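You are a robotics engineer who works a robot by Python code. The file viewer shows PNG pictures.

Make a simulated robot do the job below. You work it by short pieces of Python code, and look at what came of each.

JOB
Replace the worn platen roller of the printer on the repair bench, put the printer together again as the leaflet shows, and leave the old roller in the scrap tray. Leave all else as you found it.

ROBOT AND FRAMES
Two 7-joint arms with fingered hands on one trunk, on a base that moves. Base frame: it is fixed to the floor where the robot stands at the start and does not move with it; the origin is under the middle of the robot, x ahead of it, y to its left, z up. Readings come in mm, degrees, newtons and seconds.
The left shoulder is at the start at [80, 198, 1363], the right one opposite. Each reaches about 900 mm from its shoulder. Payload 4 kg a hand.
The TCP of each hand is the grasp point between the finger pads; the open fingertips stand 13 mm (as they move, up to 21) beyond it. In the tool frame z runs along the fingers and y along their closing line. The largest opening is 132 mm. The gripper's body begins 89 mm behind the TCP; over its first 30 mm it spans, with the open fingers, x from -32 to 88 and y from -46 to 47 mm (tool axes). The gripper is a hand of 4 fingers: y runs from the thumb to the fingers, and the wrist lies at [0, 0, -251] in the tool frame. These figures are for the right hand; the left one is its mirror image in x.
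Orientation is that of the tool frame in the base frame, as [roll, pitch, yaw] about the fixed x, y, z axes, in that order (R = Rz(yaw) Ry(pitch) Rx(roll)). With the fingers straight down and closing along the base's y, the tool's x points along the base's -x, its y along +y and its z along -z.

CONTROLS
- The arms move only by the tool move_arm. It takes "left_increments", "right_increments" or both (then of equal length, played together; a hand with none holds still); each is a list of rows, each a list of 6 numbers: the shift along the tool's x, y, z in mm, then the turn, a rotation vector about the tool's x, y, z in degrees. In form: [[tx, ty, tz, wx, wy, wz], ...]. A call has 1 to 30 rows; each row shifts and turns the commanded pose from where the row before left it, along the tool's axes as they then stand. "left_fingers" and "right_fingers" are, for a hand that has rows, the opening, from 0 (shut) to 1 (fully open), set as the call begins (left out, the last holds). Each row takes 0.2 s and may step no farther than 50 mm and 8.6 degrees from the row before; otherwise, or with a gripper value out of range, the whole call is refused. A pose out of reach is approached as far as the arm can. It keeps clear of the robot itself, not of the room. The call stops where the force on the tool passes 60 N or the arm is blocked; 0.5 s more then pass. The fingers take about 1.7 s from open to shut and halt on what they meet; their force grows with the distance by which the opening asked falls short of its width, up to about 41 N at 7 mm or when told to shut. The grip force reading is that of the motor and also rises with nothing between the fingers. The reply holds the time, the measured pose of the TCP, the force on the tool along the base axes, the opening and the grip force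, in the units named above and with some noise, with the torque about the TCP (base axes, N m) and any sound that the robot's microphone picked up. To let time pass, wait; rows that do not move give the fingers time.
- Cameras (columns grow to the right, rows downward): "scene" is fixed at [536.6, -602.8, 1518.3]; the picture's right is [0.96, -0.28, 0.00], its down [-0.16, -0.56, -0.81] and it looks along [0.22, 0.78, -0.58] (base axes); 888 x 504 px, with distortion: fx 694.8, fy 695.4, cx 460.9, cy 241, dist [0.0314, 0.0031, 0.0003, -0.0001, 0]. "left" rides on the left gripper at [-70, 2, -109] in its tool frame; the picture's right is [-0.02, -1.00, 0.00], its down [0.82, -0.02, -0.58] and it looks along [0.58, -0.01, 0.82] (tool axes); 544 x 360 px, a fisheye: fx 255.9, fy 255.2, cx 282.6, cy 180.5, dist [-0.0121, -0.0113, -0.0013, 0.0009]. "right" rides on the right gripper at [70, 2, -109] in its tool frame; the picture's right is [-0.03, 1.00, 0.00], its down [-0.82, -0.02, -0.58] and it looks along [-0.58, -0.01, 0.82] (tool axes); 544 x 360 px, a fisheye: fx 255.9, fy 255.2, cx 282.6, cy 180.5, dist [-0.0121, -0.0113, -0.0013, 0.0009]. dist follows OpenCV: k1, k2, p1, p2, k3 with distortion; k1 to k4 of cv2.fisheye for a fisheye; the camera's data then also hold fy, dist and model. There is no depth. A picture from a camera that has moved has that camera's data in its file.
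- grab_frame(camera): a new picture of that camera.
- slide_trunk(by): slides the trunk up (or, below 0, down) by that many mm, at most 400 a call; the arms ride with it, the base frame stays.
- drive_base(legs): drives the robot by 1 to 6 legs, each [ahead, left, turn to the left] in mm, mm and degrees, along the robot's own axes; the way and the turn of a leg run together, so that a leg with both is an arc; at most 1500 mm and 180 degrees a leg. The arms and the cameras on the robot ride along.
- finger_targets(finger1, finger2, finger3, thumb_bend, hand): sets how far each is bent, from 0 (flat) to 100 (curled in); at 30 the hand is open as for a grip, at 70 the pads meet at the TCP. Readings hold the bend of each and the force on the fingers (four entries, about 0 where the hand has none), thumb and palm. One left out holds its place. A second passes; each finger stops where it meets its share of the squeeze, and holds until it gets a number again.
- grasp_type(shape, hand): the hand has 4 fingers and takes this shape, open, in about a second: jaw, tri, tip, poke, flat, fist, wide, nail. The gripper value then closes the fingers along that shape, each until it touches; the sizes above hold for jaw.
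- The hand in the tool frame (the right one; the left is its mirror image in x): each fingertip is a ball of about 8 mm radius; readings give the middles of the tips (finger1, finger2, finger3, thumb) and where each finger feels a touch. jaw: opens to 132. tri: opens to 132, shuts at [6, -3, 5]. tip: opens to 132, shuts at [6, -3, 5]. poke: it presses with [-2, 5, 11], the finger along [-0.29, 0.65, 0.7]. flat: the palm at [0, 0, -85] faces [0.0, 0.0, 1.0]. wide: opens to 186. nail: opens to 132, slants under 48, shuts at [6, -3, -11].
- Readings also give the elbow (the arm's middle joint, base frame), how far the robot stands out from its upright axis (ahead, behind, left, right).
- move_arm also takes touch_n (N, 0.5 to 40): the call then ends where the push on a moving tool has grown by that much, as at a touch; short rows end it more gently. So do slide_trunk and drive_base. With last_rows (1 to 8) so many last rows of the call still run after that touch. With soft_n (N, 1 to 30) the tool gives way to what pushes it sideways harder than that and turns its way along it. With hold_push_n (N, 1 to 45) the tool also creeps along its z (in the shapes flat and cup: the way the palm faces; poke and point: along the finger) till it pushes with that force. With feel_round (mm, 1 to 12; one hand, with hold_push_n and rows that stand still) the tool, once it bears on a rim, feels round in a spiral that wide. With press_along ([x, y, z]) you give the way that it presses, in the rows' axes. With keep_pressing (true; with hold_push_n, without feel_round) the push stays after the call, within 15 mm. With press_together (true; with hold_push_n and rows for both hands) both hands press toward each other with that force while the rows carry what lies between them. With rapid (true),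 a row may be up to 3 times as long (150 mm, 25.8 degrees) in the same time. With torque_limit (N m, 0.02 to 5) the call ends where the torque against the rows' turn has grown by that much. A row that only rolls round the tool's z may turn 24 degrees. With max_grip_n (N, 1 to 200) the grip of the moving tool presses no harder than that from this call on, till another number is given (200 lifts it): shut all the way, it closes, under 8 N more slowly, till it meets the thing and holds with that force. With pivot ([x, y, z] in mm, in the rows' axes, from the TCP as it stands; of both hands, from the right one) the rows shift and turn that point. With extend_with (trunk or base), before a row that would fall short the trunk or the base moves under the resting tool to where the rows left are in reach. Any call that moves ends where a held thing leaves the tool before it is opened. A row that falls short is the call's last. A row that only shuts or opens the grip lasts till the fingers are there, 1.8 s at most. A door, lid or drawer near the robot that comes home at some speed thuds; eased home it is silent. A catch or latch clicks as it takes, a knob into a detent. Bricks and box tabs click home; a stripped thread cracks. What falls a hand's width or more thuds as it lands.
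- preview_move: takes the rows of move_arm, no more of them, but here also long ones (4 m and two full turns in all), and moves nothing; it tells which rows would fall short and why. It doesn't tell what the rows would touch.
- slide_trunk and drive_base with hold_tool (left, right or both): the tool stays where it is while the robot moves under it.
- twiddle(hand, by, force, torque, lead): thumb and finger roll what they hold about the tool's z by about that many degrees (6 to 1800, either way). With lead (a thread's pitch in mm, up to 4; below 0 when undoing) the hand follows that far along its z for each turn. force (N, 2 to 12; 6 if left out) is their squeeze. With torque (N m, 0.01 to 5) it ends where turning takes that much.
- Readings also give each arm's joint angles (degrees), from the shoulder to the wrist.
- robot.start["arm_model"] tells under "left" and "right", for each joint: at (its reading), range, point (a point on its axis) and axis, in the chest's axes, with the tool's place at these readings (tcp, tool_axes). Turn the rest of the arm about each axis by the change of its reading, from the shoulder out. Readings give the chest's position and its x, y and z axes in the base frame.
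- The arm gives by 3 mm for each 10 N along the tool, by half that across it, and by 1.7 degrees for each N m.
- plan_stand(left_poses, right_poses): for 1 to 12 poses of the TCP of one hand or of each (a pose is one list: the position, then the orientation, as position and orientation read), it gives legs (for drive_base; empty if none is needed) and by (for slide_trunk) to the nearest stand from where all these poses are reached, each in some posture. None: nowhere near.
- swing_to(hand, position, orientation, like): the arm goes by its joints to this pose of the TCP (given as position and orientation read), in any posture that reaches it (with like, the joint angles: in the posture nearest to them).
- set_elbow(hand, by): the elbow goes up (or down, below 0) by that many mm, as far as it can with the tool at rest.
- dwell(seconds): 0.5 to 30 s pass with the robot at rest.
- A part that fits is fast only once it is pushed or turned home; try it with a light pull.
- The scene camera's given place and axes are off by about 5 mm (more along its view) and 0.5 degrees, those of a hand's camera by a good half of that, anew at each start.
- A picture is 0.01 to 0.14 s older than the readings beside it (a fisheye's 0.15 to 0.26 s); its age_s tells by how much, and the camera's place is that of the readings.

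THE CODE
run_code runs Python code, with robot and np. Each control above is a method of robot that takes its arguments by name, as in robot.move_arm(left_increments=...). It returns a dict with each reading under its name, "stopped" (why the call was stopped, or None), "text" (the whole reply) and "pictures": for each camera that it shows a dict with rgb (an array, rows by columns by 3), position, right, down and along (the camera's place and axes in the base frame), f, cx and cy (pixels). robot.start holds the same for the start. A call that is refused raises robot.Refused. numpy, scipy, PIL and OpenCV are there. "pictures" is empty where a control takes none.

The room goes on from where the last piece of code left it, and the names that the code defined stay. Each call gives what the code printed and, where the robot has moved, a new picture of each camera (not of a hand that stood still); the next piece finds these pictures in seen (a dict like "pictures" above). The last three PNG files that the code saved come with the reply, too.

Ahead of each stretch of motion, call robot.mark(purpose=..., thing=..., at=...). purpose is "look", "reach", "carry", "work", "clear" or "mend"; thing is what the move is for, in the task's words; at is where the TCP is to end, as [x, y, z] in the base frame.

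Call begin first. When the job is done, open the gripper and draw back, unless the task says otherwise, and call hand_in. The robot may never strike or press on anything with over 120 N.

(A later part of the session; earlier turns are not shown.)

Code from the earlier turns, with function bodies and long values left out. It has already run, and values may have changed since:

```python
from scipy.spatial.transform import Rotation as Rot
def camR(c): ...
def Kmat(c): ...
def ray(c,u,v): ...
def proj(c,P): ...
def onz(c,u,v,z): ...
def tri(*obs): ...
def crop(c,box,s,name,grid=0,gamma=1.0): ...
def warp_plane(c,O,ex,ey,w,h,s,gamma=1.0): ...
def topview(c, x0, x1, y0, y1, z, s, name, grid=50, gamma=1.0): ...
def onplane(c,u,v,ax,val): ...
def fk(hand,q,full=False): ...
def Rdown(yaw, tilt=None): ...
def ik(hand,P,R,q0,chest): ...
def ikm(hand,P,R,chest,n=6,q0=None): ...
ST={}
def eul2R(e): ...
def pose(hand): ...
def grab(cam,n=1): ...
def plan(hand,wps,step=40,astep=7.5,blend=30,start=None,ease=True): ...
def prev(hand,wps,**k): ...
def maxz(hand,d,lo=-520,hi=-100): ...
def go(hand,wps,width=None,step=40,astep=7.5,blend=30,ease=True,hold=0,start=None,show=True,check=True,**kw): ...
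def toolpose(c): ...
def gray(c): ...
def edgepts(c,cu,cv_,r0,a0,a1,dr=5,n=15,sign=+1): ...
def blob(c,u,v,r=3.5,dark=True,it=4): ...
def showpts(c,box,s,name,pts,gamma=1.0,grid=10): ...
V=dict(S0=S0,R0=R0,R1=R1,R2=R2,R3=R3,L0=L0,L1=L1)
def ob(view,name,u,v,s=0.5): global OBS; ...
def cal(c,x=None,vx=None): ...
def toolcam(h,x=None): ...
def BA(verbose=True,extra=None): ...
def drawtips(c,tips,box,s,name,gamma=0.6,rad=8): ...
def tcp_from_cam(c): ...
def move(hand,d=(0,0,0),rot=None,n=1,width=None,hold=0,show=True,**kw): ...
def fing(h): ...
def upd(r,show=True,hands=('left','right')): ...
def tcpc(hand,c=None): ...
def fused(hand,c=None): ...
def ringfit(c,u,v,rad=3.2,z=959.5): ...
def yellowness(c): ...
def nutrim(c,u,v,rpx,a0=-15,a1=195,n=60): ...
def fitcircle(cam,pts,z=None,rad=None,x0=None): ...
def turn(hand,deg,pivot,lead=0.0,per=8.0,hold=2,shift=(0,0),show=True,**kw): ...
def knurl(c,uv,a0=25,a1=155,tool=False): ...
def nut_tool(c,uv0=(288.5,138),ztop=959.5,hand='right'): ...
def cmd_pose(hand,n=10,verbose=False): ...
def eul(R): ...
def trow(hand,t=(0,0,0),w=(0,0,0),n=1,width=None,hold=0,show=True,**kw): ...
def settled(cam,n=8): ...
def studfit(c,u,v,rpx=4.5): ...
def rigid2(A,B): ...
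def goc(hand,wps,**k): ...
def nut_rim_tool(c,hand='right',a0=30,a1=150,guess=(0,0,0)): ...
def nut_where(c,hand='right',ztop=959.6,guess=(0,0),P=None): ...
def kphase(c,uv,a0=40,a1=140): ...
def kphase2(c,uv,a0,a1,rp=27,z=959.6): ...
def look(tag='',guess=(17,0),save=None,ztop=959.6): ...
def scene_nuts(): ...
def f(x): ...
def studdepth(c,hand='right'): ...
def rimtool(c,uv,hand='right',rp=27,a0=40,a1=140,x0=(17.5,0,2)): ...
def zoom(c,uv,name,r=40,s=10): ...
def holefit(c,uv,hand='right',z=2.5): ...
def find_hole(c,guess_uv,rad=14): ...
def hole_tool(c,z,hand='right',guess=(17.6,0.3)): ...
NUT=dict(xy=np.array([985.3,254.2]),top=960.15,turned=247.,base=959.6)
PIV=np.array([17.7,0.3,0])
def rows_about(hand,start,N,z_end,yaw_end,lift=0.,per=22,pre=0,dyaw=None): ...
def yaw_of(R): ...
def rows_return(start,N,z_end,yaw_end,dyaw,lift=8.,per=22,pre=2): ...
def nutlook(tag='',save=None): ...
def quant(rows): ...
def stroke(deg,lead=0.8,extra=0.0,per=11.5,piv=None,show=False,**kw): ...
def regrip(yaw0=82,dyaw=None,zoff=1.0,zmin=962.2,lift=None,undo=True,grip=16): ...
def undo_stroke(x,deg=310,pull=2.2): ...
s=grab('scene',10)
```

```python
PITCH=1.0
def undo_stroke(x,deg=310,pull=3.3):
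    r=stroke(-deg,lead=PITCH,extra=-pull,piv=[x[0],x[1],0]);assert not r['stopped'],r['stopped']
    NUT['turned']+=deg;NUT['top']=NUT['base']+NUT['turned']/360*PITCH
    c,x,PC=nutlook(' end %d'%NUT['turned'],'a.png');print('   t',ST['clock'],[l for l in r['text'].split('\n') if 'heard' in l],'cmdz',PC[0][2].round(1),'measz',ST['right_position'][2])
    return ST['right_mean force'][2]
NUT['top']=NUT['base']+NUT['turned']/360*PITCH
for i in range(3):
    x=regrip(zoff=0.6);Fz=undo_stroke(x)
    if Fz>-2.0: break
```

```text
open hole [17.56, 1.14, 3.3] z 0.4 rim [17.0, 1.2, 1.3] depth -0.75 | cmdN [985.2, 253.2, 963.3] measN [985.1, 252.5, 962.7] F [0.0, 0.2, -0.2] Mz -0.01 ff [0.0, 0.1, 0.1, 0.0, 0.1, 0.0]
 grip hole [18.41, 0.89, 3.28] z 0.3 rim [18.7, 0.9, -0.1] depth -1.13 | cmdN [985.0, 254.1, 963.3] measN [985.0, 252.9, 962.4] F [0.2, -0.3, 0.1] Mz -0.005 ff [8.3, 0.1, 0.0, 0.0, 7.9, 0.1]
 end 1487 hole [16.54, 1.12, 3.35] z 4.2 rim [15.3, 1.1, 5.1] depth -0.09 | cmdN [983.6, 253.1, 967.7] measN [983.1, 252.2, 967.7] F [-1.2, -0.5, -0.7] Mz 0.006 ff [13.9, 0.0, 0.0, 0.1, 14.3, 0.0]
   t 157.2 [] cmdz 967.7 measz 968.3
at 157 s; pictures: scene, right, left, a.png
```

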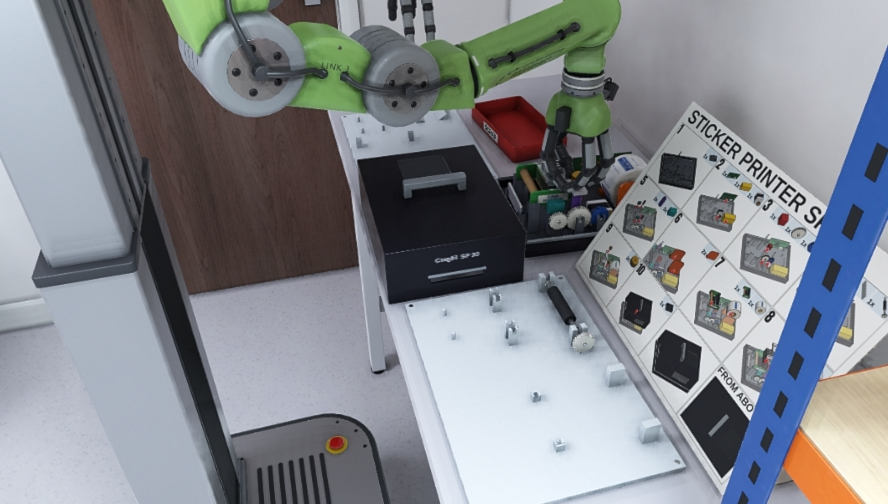

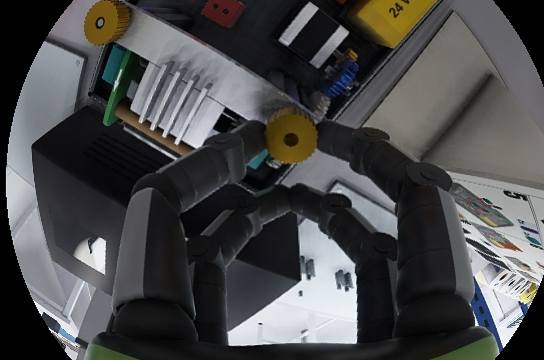

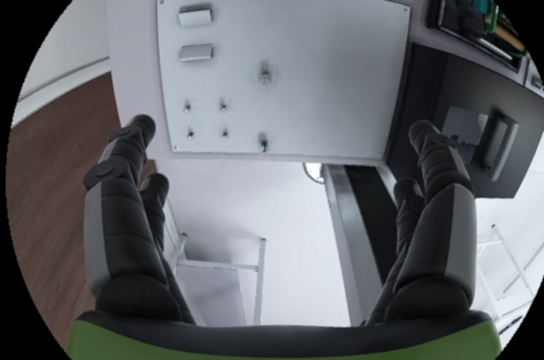

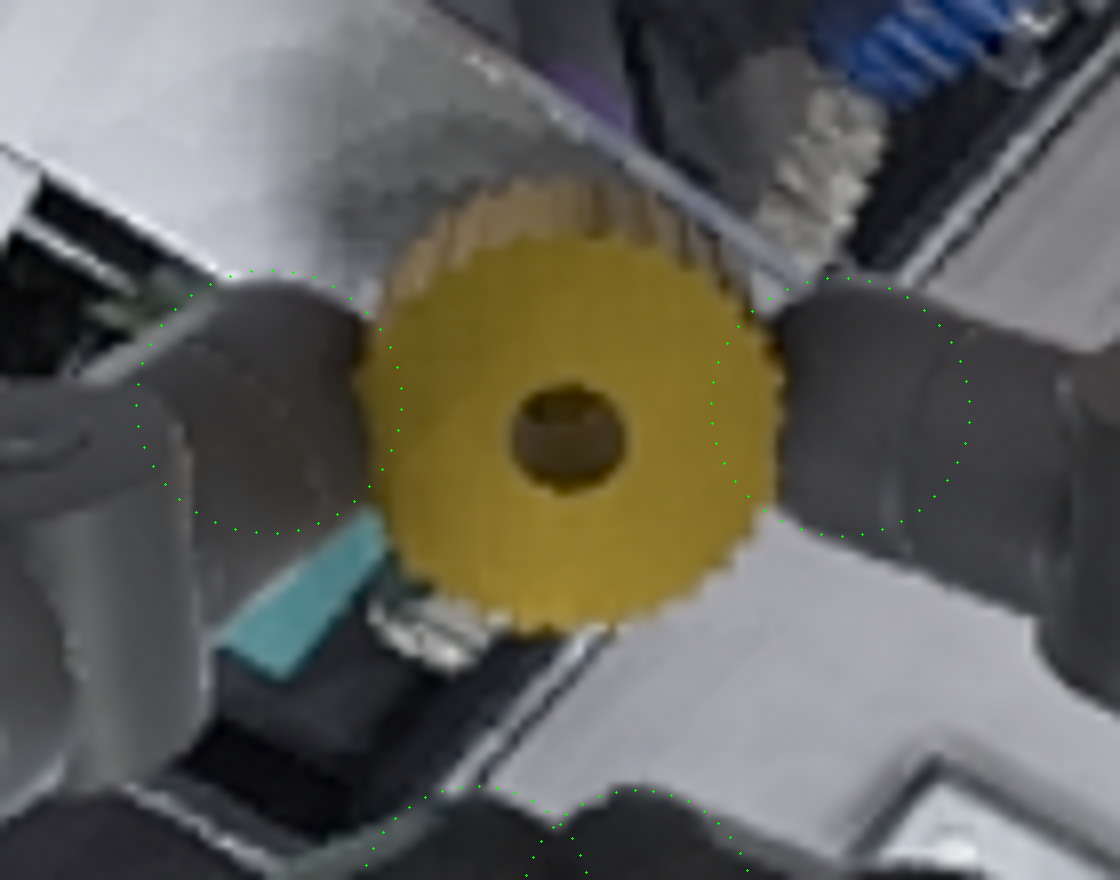

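```python
robot.mark(purpose='carry',thing='right thumb nut',at=[718,22,871])
r=trow('right',(0,0,-14),n=4,touch_n=4)
assert not r['stopped']
R18=settled('right',12);V['R18']=R18;S7=grab('scene',12);V['S7']=S7
crop(R18,(150,0,430,220),5,'a.png',10,0.7);crop(S7,(540,130,620,210),12,'b.png',10,0.7)
PC=cmd_pose('right',8);print(PC[0])
```

```text
t 158.5 stopped: None
right [969.3, 243.8, 981.1] [179.8, 0.0, 32.0] F [-0.5, 0.3, -0.6] M [-0.04, 0.04, -0.06] w 12.7 g 16.1 
[969.  245.3 981.6]
at 158 s; pictures: scene, right, a.png, b.png
```

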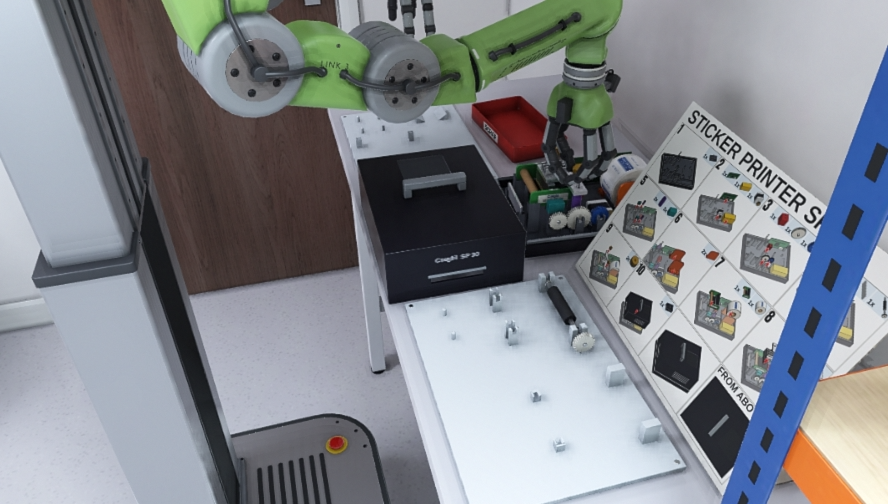

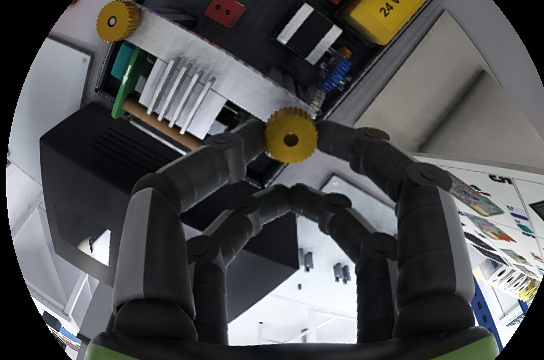

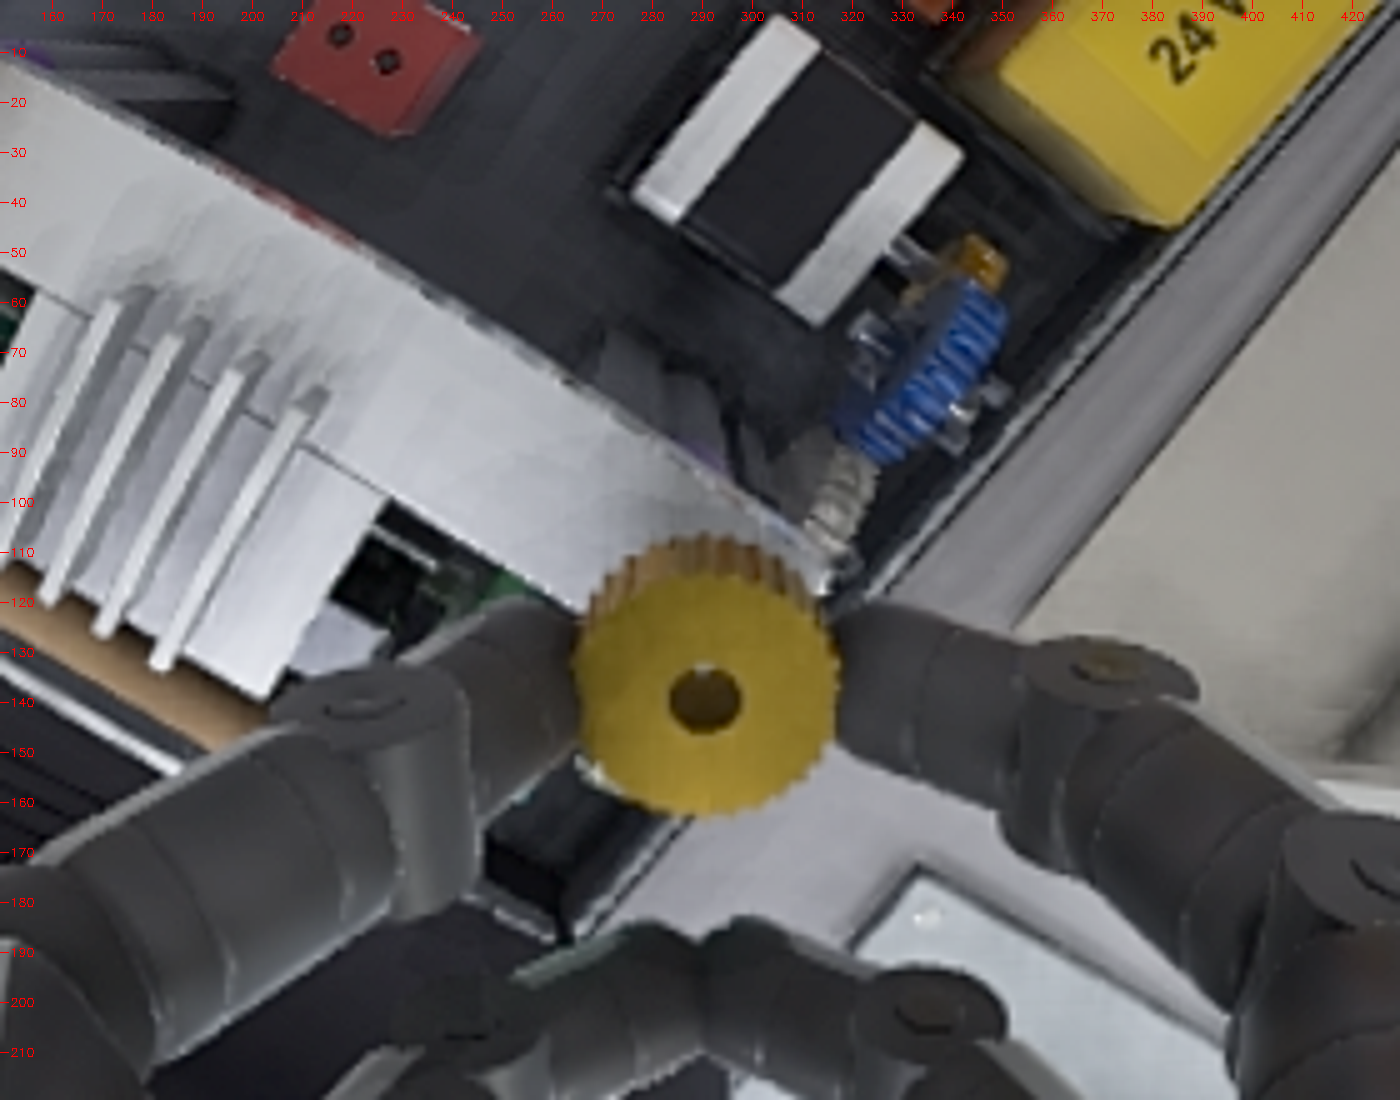

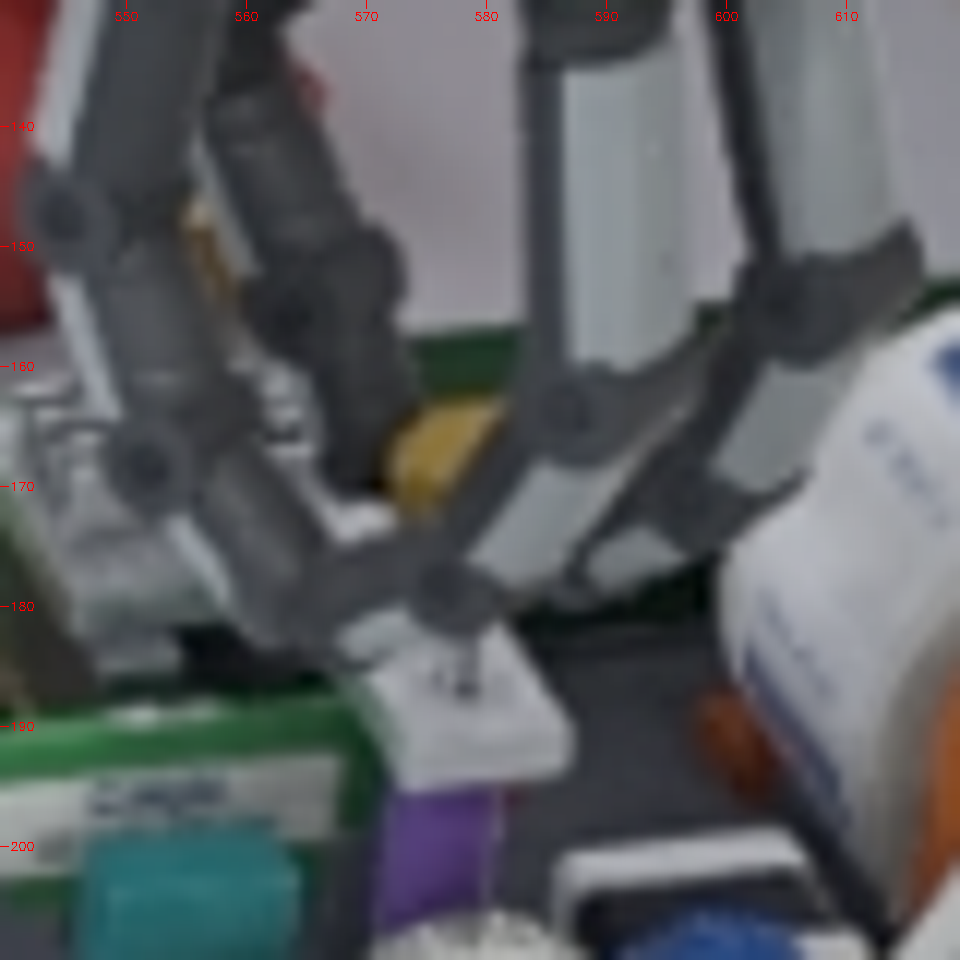

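```python
def plan_q(hand,wps,**k):
    rows,poses=plan(hand,wps,**k);return quant(rows),poses
def go(hand,wps,width=None,step=40,astep=7.5,blend=30,ease=True,hold=0,start=None,show=True,check=True,**kw):
    if start is None: start=cmd_pose(hand,8)
    rows,poses=plan(hand,wps,step,astep,blend,start,ease);rows=quant(rows)
    if check:
        t=robot.preview_move(**{hand+'_increments':rows})['text']
        if 'every row is in reach' not in t: raise RuntimeError('PREVIEW: '+t)
    rows+=[[0]*6]*hold
    assert len(rows)<=30,len(rows)
    a={hand+'_increments':rows}
    if width is not None: a[hand+'_fingers']=float(np.clip(width/132.,0,1))
    return upd(robot.move_arm(**a,**kw),show,(hand,))
goc=go
def down(hand,dist,touch=3,step=2.0,first=(),show=True,**kw):
    rows=[[0,0,float(d),0,0,0] for d in first]+[[0,0,step,0,0,0]]*int(np.ceil((dist-sum(first))/step))
    return upd(robot.move_arm(**{hand+'_increments':rows},touch_n=touch,**kw),show,(hand,))
def pinch_tcp(xy,z,yaw,hand='right',off=17.7):
    return np.array([xy[0],xy[1],z])-Rdown(yaw)@np.array([off if hand=='right' else -off,0,0])
SPOT_R=(716,5);SPOT_L=(716,-55)
tg=pinch_tcp(SPOT_R,880,260)
r=go('right',[([960,235,1002],None,15),([860,120,1000],None,60),(tg+[0,0,60],Rdown(260),40),(tg,None)],astep=8,step=42)
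c=settled('right',8);V['R19']=R19=c
r=down('right',14,touch=2.5,step=1.5,first=(3,3))
print(ST['trunk travel left (down, up)'],ST['right_joint angles'],ST['right_elbow'])
```

```text
t 163.2 stopped: None
right [720.1, 23.2, 879.0] [179.7, -0.3, -100.0] F [0.6, -0.5, 0.7] M [0.03, -0.05, -0.02] w 12.9 g 15.6 
t 164.8 stopped: stopped in row 6 (right hand): the force on the tool changed by as much as was asked; the commanded pose now lies on the row's line, as far along as the tool got
right [719.2, 22.5, 872.3] [179.8, -0.2, -100.0] F [-0.4, -0.1, -0.9] M [-0.03, 0.0, 0.0] w 13.0 g 15.7 
[-843.0, -3.0] [19.5, -34.5, 33.9, 97.1, 139.3, 119.1, -49.9] [427.1, 124.3, 1124.5]
at 165 s; pictures: scene, right
```

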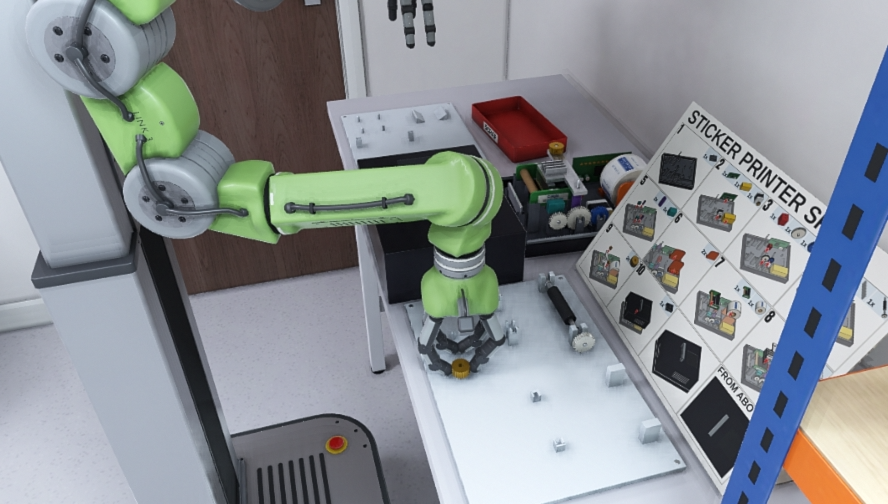

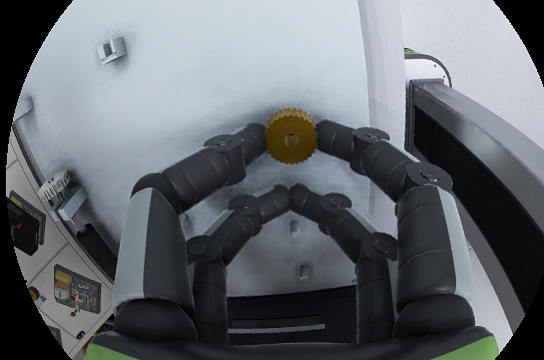

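```python
PK={}
PK['nutR']=cmd_pose('right',8);print(PK['nutR'][0])
robot.mark(purpose='clear',thing='right thumb nut',at=[720,23,930])
r=trow('right',width=36,hold=1)
c=settled('right',8);V['R20']=R20=c;zoom(c,(290,140),'a.png',60,6)
robot.mark(purpose='reach',thing='left thumb nut',at=[995,350,962])
P=PK['nutR'][0];tg=pinch_tcp((994.3,367.5),985,90)
r=go('right',[(P+[0,0,45],Rdown(260),30),([760,70,1005],None,70),(tg+[-60,-60,22],None,40),(tg,Rdown(90))],astep=8.2,step=42,hold=2)
print(ST['right_joint angles'])
R21=settled('right',12);V['R21']=R21;PC=cmd_pose('right',8);print(nut_where(R21,guess=(17.7,0),P=PC),PC[0],tcpc('right',R21)[0])
crop(R21,(150,0,430,260),5,'b.png',10,0.7)
```

```text
[719.1  22.2 874.3]
t 166.4 stopped: None
right [717.4, 22.7, 876.0] [179.8, -0.3, -99.9] F [-0.1, -0.5, -0.4] M [0.02, 0.01, 0.01] w 36.7 g 0.0 [0.01, -0.2, -0.37]
t 171.7 stopped: None
right [995.1, 351.0, 985.9] [-179.8, 0.1, 89.7] F [0.4, -0.1, 0.0] M [0.0, -0.04, 0.01] w 36.7 g 0.1 [0.23, 0.53, -0.28]
[-25.8, 40.5, 5.7, 54.8, 135.5, 126.1, 161.5]
(array([19. ,  1.5, 25. ]), array([996.1, 368.9, 959.6]), (np.float64(290.3717315897526), np.float64(118.90347217492982))) [994.5 350.  984.6] [993.9 350.1 985.5]
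at 172 s; pictures: scene, right, a.png, b.png
```

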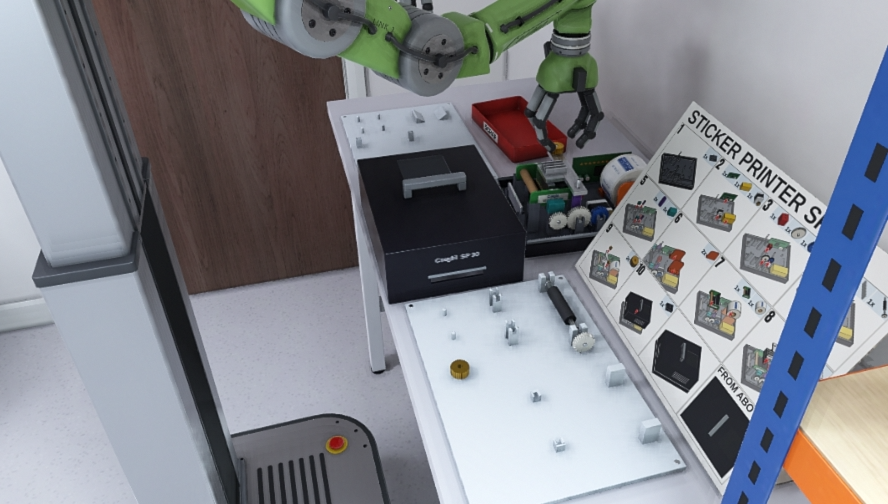

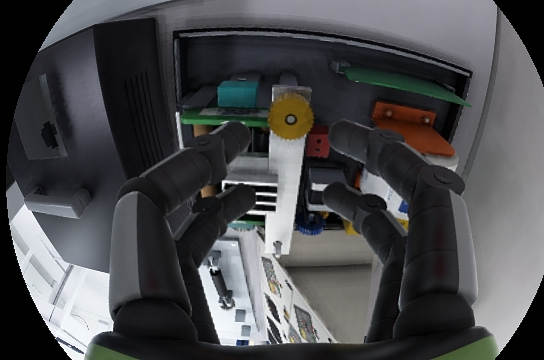

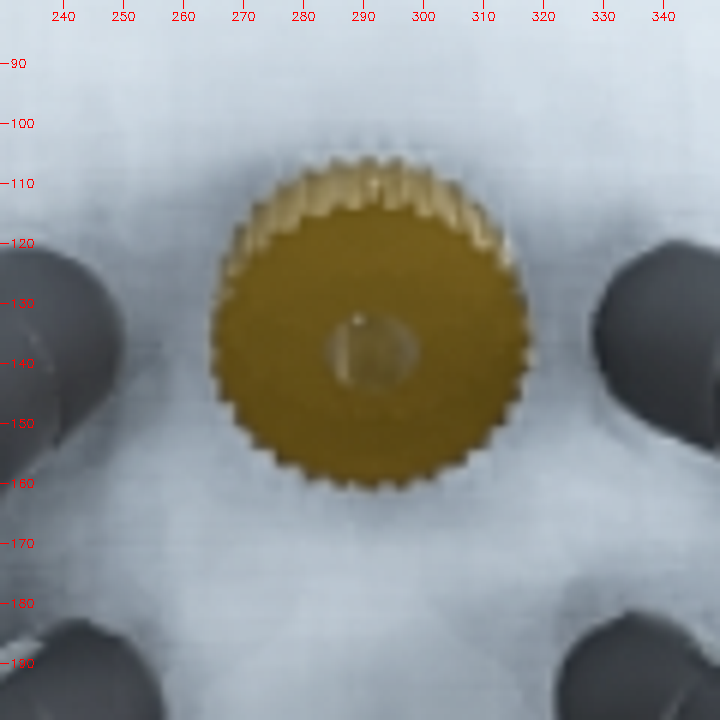

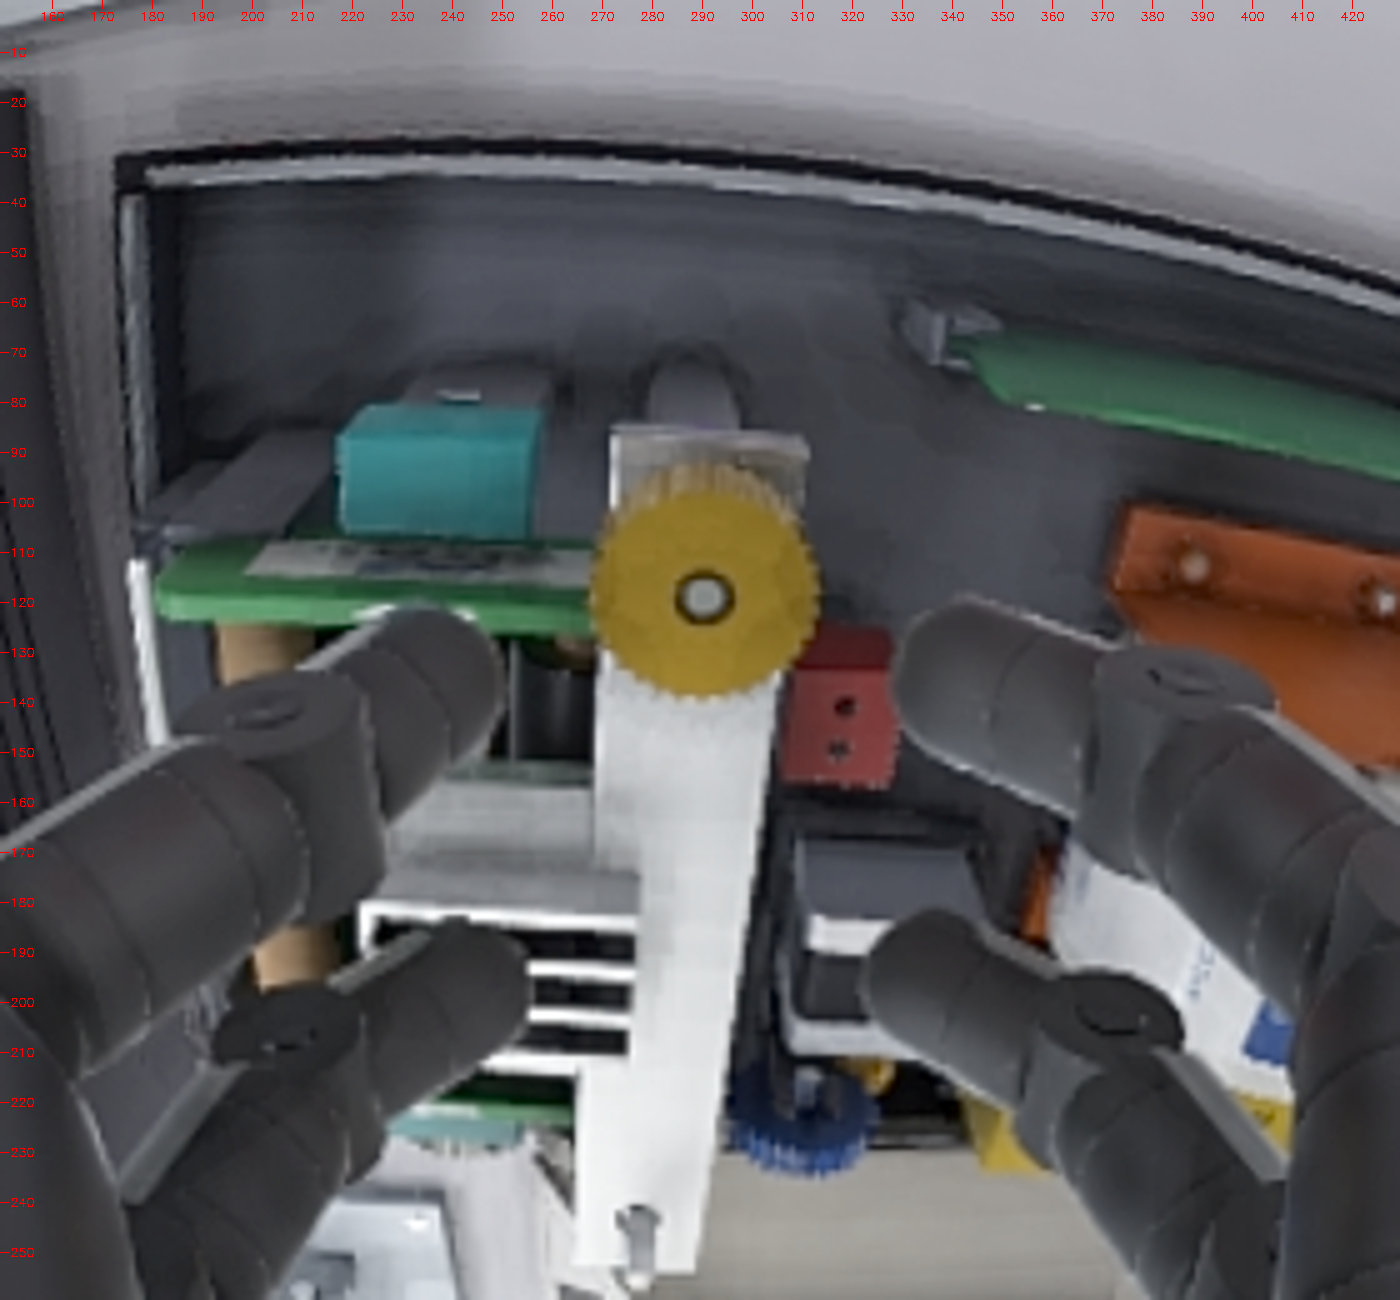

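```python
c21=cal(R21);print('fin',onz(c21,222,180,955.3),onz(c21,277,181.3,955.3),'nut',onz(c21,290.4,118.9,959.6),'studR',onz(c21,277.3,255.3,959.2))
def rows_about(hand,start,N,z_end,yaw_end,lift=0.,per=22,pre=0,dyaw=None):
    P,R=start;p0=P+R@PIV;p1=np.array([N[0],N[1],z_end])
    n=int(np.ceil(abs(dyaw)/per))+2;w=np.ones(n);w[0]=w[-1]=.25;w[1]=w[-2]=.75;s=np.cumsum(w)/w.sum()
    Rend=Rdown(yaw_end);Rz=lambda a:Rot.from_euler('z',a,degrees=True).as_matrix()
    err=Rot.from_matrix((Rz(dyaw)@R).T@Rend).as_rotvec()
    rows=[[0]*6]*pre;pc,Rc=p0,R
    hs=np.ones(n);hs[0]=.45;hs[1]=.9;hs[-3]=.9;hs[-2]=.45;hs[-1]=0
    for k,h in zip(s,hs):
        p=p0+(p1-p0)*k+[0,0,h*lift];Rk=Rz(dyaw*k)@R@Rot.from_rotvec(err*k).as_matrix()
        rows.append(np.r_[Rc.T@(p-pc),np.degrees(Rot.from_matrix(Rc.T@Rk).as_rotvec())].round(4).tolist());pc,Rc=p,Rk
    return rows
NUTR=dict(NUT)
NUT=dict(xy=np.array([995.6,368.6]),top=959.6,turned=0.,base=959.6)
tg=np.array([*NUT['xy'],962.2])-Rdown(85)@PIV
r=go('right',[(tg+[0,0,12],Rdown(85),5),(tg,None)],step=9,hold=3,width=34)
c,x,PC=nutlook('open','a.png')
```

```text
fin [950.4 326.2 955.3] [986.5 324.4 955.3] nut [995.5 368.7 959.6] studR [983.9 253.1 959.2]
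t 173.2 stopped: None
right [994.0, 351.6, 962.6] [-179.6, 0.0, 85.2] F [-0.4, 0.5, -0.4] M [-0.02, -0.01, -0.01] w 33.0 g 0.1 [0.01, -0.33, 0.08]
open hole [17.58, 0.61, 3.18] z 3.5 rim [16.3, 0.5, 6.1] depth 0.67 | cmdN [996.0, 368.4, 962.4] measN [995.7, 370.1, 963.2] F [0.0, -0.3, 0.1] Mz -0.018 ff [0.0, 0.1, 0.1, 0.0, 0.1, 0.0]
at 173 s; pictures: scene, right, a.png
```

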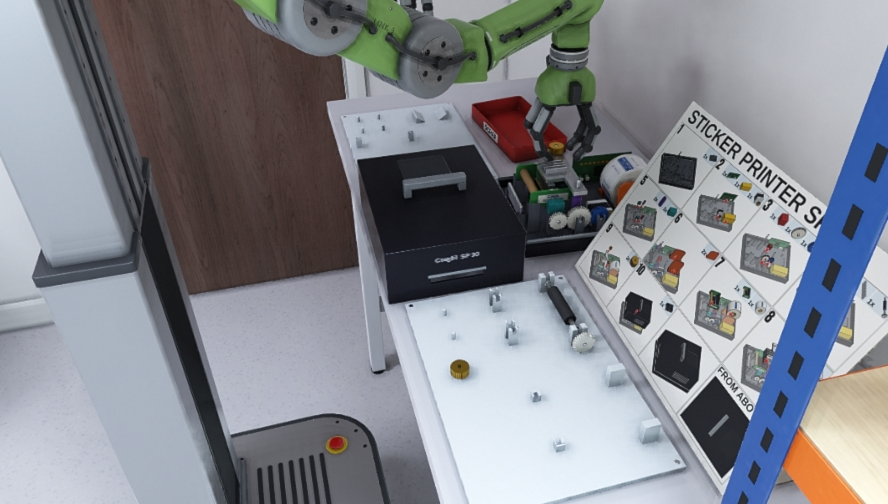

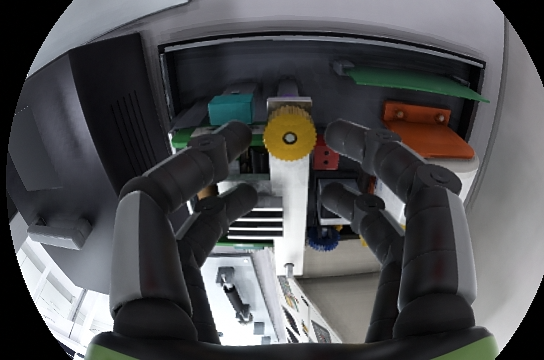

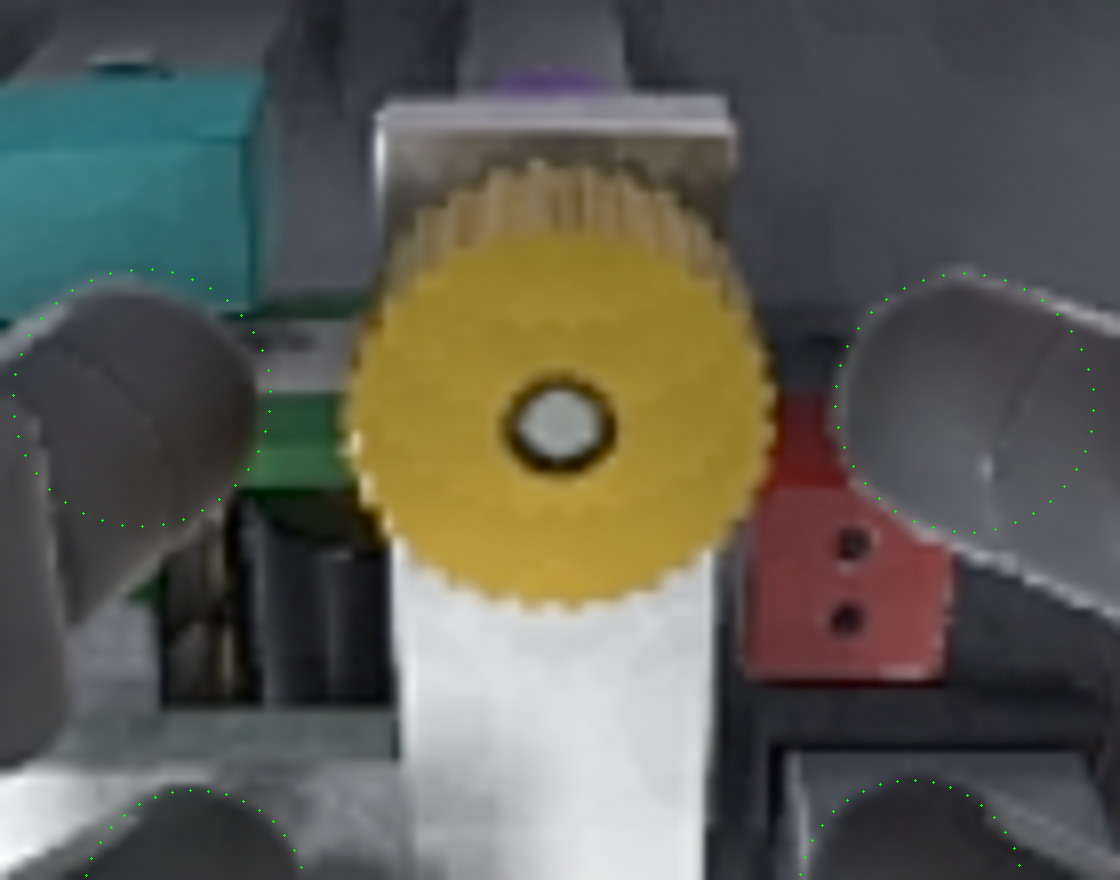

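```python
robot.mark(purpose='work',thing='left thumb nut',at=[994,351,962])
r=trow('right',(0,0.2,0.6),width=0,hold=7,max_grip_n=23,show=False);c,x,PC=nutlook('grip');k0=kphase2(c,proj(toolcam('right'),[x[0],x[1],2.5])[0],40,140);print(k0)
assert abs(x[0]-17.8)<1.6
r=turn('right',-30,[x[0],x[1],0],per=4);c,x,PC=nutlook('30','a.png');print(kphase2(c,proj(toolcam('right'),[x[0],x[1],2.5])[0],40,140))
```

```text
grip hole [18.35, 1.22, 3.2] z 1.6 rim [17.3, 1.3, 3.8] depth 0.77 | cmdN [996.8, 369.1, 961.6] measN [995.6, 367.9, 960.3] F [-1.2, 0.1, 0.2] Mz -0.029 ff [13.7, 0.1, 0.0, 0.0, 15.0, 0.0]
(0.049, 4.76, 12.0)
t 177.9 stopped: None
right [1002.1, 350.6, 960.8] [-179.9, -0.4, 114.8] F [-2.1, 1.4, -0.6] M [-0.01, 0.03, -0.11] w 13.3 g 22.7 [-3.31, 0.55, -0.27]
30 hole [17.71, 0.96, 3.18] z 1.8 rim [19.9, 0.9, -1.7] depth 0.62 | cmdN [996.8, 368.4, 961.7] measN [995.9, 369.1, 960.6] F [-3.3, 0.6, -0.3] Mz -0.135 ff [20.2, 0.1, 0.1, 0.0, 22.5, 0.1]
(0.035, 2.23, 12.56)
at 178 s; pictures: scene, right, a.png
```

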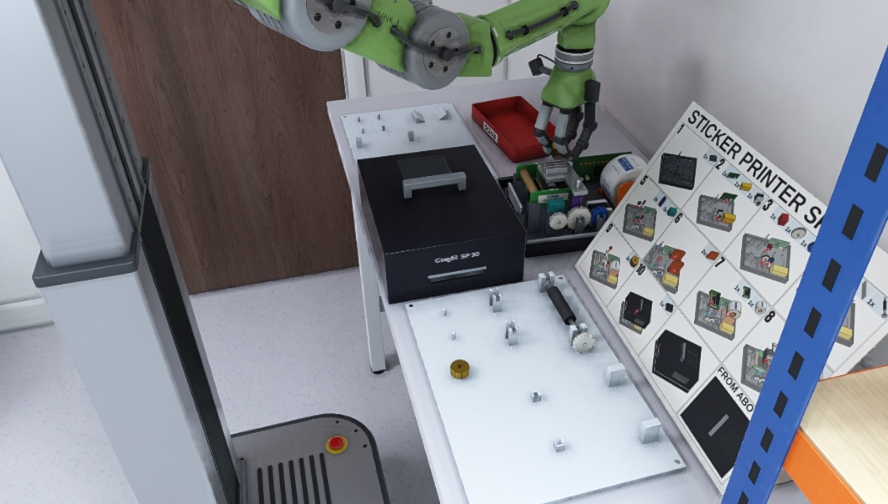

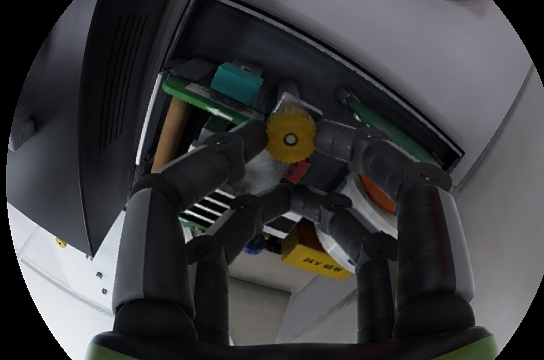

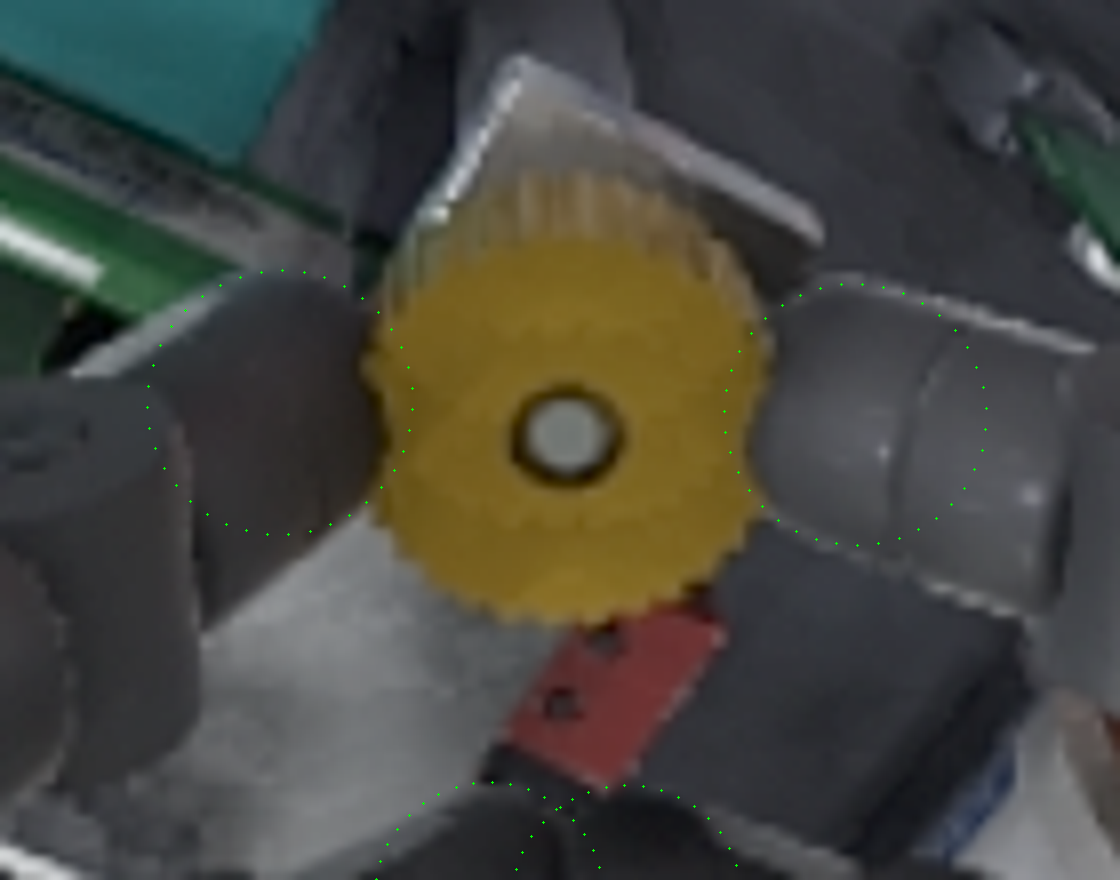

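```python
def stroke(deg,lead=1.0,extra=0.0,per=11.5,piv=None,shift=(0,0,0),show=False,**kw):
    n=int(np.ceil(abs(deg)/per));w=np.ones(n+1);w[0]=w[-1]=.5;w/=w.sum()
    rows=[[0,0,float(lead*deg*k/360.),0,0,float(deg*k)] for k in w]
    for i in (-1,-2,-3): rows[i][2]+=extra/3
    t=pose('right')[1].T@np.array(shift,float)
    for j in range(3): rows[0][j]+=t[j]
    rows=quant(rows);rows+=[[0]*6]*min(2,30-len(rows))
    return upd(robot.move_arm(right_increments=rows,pivot=(PIV if piv is None else np.array(piv)).tolist(),rapid=per>8.5,**kw),show,('right',))
def undo_stroke(x,deg=310,pull=3.3,shift=(0,0,0)):
    r=stroke(-deg,lead=PITCH,extra=-pull,piv=[x[0],x[1],0],shift=shift);assert not r['stopped'],r['stopped']
    NUT['turned']+=deg;NUT['top']=NUT['base']+NUT['turned']/360*PITCH
    c,x,PC=nutlook(' end %d'%NUT['turned'],'a.png');print('   t',ST['clock'],[l for l in r['text'].split('\n') if 'heard' in l],'cmdz',PC[0][2].round(1),'measz',ST['right_position'][2],'q7',ST['right_joint angles'][6])
    assert np.linalg.norm(ST['right_mean force'][:2])<6 and abs(x[0]-17.5)<3
    return ST['right_mean force'][2]
NUT['turned']=30;NUT['xy']=np.array([995.8,368.6])
undo_stroke(x,262,pull=0.3,shift=(-0.9,0.2,0))
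for i in range(3):
    x=regrip(yaw0=85,zoff=0.8,zmin=961.9);undo_stroke(x,295,pull=0)
```

```text
end 292 hole [16.71, 1.45, 3.29] z 1.9 rim [17.2, 1.4, 1.0] depth 1.05 | cmdN [995.2, 368.0, 962.7] measN [994.8, 369.3, 961.4] F [-2.6, 2.9, -0.2] Mz -0.01 ff [19.2, 0.0, 0.0, 0.0, 22.5, 0.0]
   t 183.2 [] cmdz 962.7 measz 962.4 q7 -116.9
 open hole [16.8, -0.55, 3.2] z 2.3 rim [16.1, -0.6, 3.9] depth 1.14 | cmdN [994.7, 367.7, 961.9] measN [995.9, 368.3, 962.9] F [0.4, -0.0, -0.1] Mz -0.002 ff [0.0, 0.0, 0.1, 0.1, 0.0, 0.1]
 grip hole [16.89, -0.44, 3.18] z 2.0 rim [15.3, -0.4, 4.7] depth 1.19 | cmdN [994.9, 367.9, 961.8] measN [995.9, 368.3, 962.5] F [0.2, 0.1, -0.0] Mz -0.05 ff [14.5, 0.0, 0.0, 0.0, 14.4, 0.0]
 end 587 hole [17.21, -0.91, 3.29] z 1.6 rim [16.3, -0.9, 3.1] depth 1.87 | cmdN [995.0, 368.4, 962.4] measN [995.1, 369.5, 962.7] F [-0.4, 0.5, 1.0] Mz 0.008 ff [15.0, 0.1, 0.0, 0.0, 16.3, 0.1]
   t 197.4 [] cmdz 962.4 measz 963.6 q7 -120.1
 open hole [18.44, -0.48, 3.23] z 1.0 rim [17.0, -0.4, 3.6] depth 1.89 | cmdN [994.7, 369.2, 962.2] measN [995.5, 368.2, 961.7] F [0.2, 0.2, -0.1] Mz 0.002 ff [0.0, 0.0, 0.0, 0.1, 0.0, 0.0]
 grip hole [18.27, -0.32, 3.24] z 1.0 rim [15.7, -0.2, 5.2] depth 1.81 | cmdN [994.9, 369.1, 962.2] measN [995.2, 367.8, 961.6] F [0.1, 0.2, 0.1] Mz -0.046 ff [13.9, 0.0, 0.0, 0.1, 13.3, 0.0]
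 end 882 hole [18.06, -0.42, 3.31] z 1.6 rim [17.0, -0.4, 3.0] depth 2.64 | cmdN [994.8, 369.1, 963.0] measN [994.9, 369.1, 963.7] F [-0.5, -0.5, -1.4] Mz 0.019 ff [15.0, 0.0, 0.0, 0.1, 14.9, 0.0]
   t 212.1 [] cmdz 963.0 measz 962.3 q7 -120.8
 open hole [18.08, -0.17, 3.2] z 1.2 rim [17.7, -0.1, 2.2] depth 3.61 | cmdN [994.7, 369.0, 962.7] measN [995.0, 368.6, 963.2] F [-0.1, 0.1, -0.4] Mz 0.013 ff [0.0, 0.0, 0.1, 0.1, 0.0, 0.0]
 grip hole [17.93, -0.08, 3.21] z 1.3 rim [16.2, -0.0, 4.0] depth 3.87 | cmdN [994.7, 368.8, 962.9] measN [996.2, 369.6, 963.3] F [-0.1, 0.1, 0.2] Mz -0.031 ff [13.2, 0.1, 0.0, 0.1, 13.2, 0.1]
 end 1177 hole [18.12, -0.33, 3.27] z 1.3 rim [17.3, -0.3, 2.4] depth -2.02 | cmdN [994.8, 369.0, 963.6] measN [994.2, 368.3, 964.0] F [1.5, 2.4, -0.4] Mz 0.002 ff [13.3, 0.0, 0.0, 0.1, 15.2, 0.0]
   t 226.4 [] cmdz 963.6 measz 963.6 q7 -121.3
at 226 s; pictures: scene, right, a.png
```

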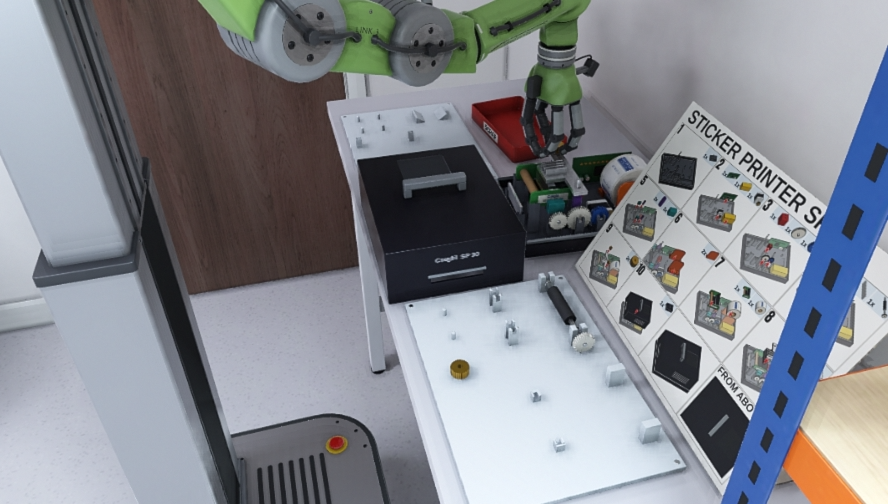

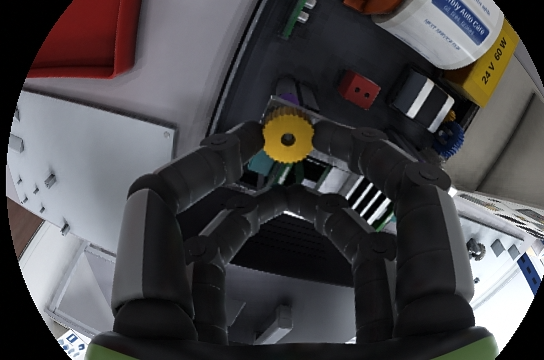

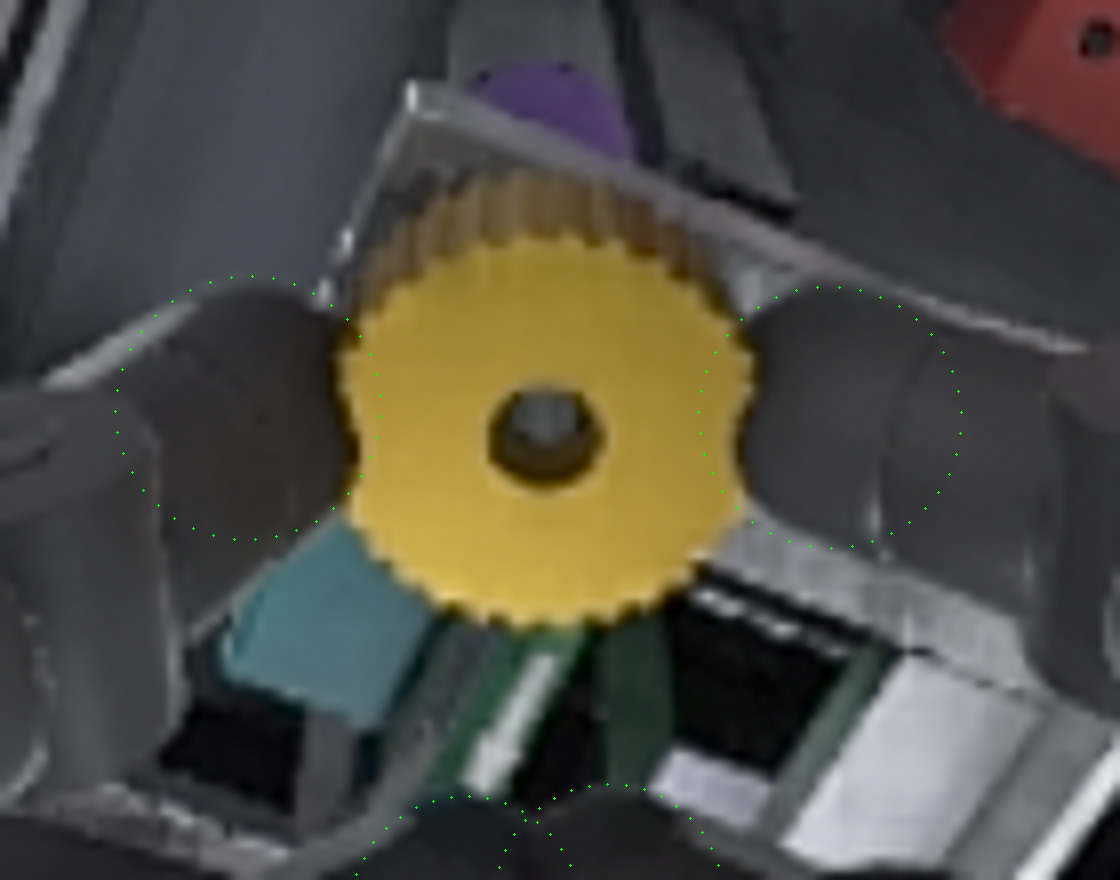

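```python
x=regrip(yaw0=85,zoff=0.8,zmin=961.9);Fz=undo_stroke(x,310,pull=3.5)
```

```text
open hole [17.65, 0.86, 3.26] z 1.3 rim [16.0, 0.8, 4.4] depth -0.22 | cmdN [995.4, 368.7, 963.6] measN [995.4, 368.3, 964.2] F [0.1, 0.2, -0.1] Mz -0.026 ff [0.0, 0.1, 0.0, 0.0, 0.1, 0.0]
 grip hole [17.75, 0.97, 3.26] z 1.2 rim [15.8, 0.9, 4.4] depth -0.14 | cmdN [995.6, 368.8, 963.8] measN [995.7, 368.3, 963.7] F [0.0, 0.0, 0.2] Mz -0.025 ff [13.5, 0.0, 0.0, 0.0, 13.7, 0.1]
 end 1487 hole [15.93, 0.78, 3.28] z 4.5 rim [14.3, 0.8, 6.6] depth 0.28 | cmdN [994.1, 367.8, 968.1] measN [994.3, 368.5, 967.9] F [-1.4, 0.6, -0.4] Mz 0.024 ff [13.8, 0.0, 0.0, 0.0, 14.2, 0.1]
   t 240.9 [] cmdz 968.1 measz 968.6 q7 -137.1
at 241 s; pictures: scene, right, a.png
```

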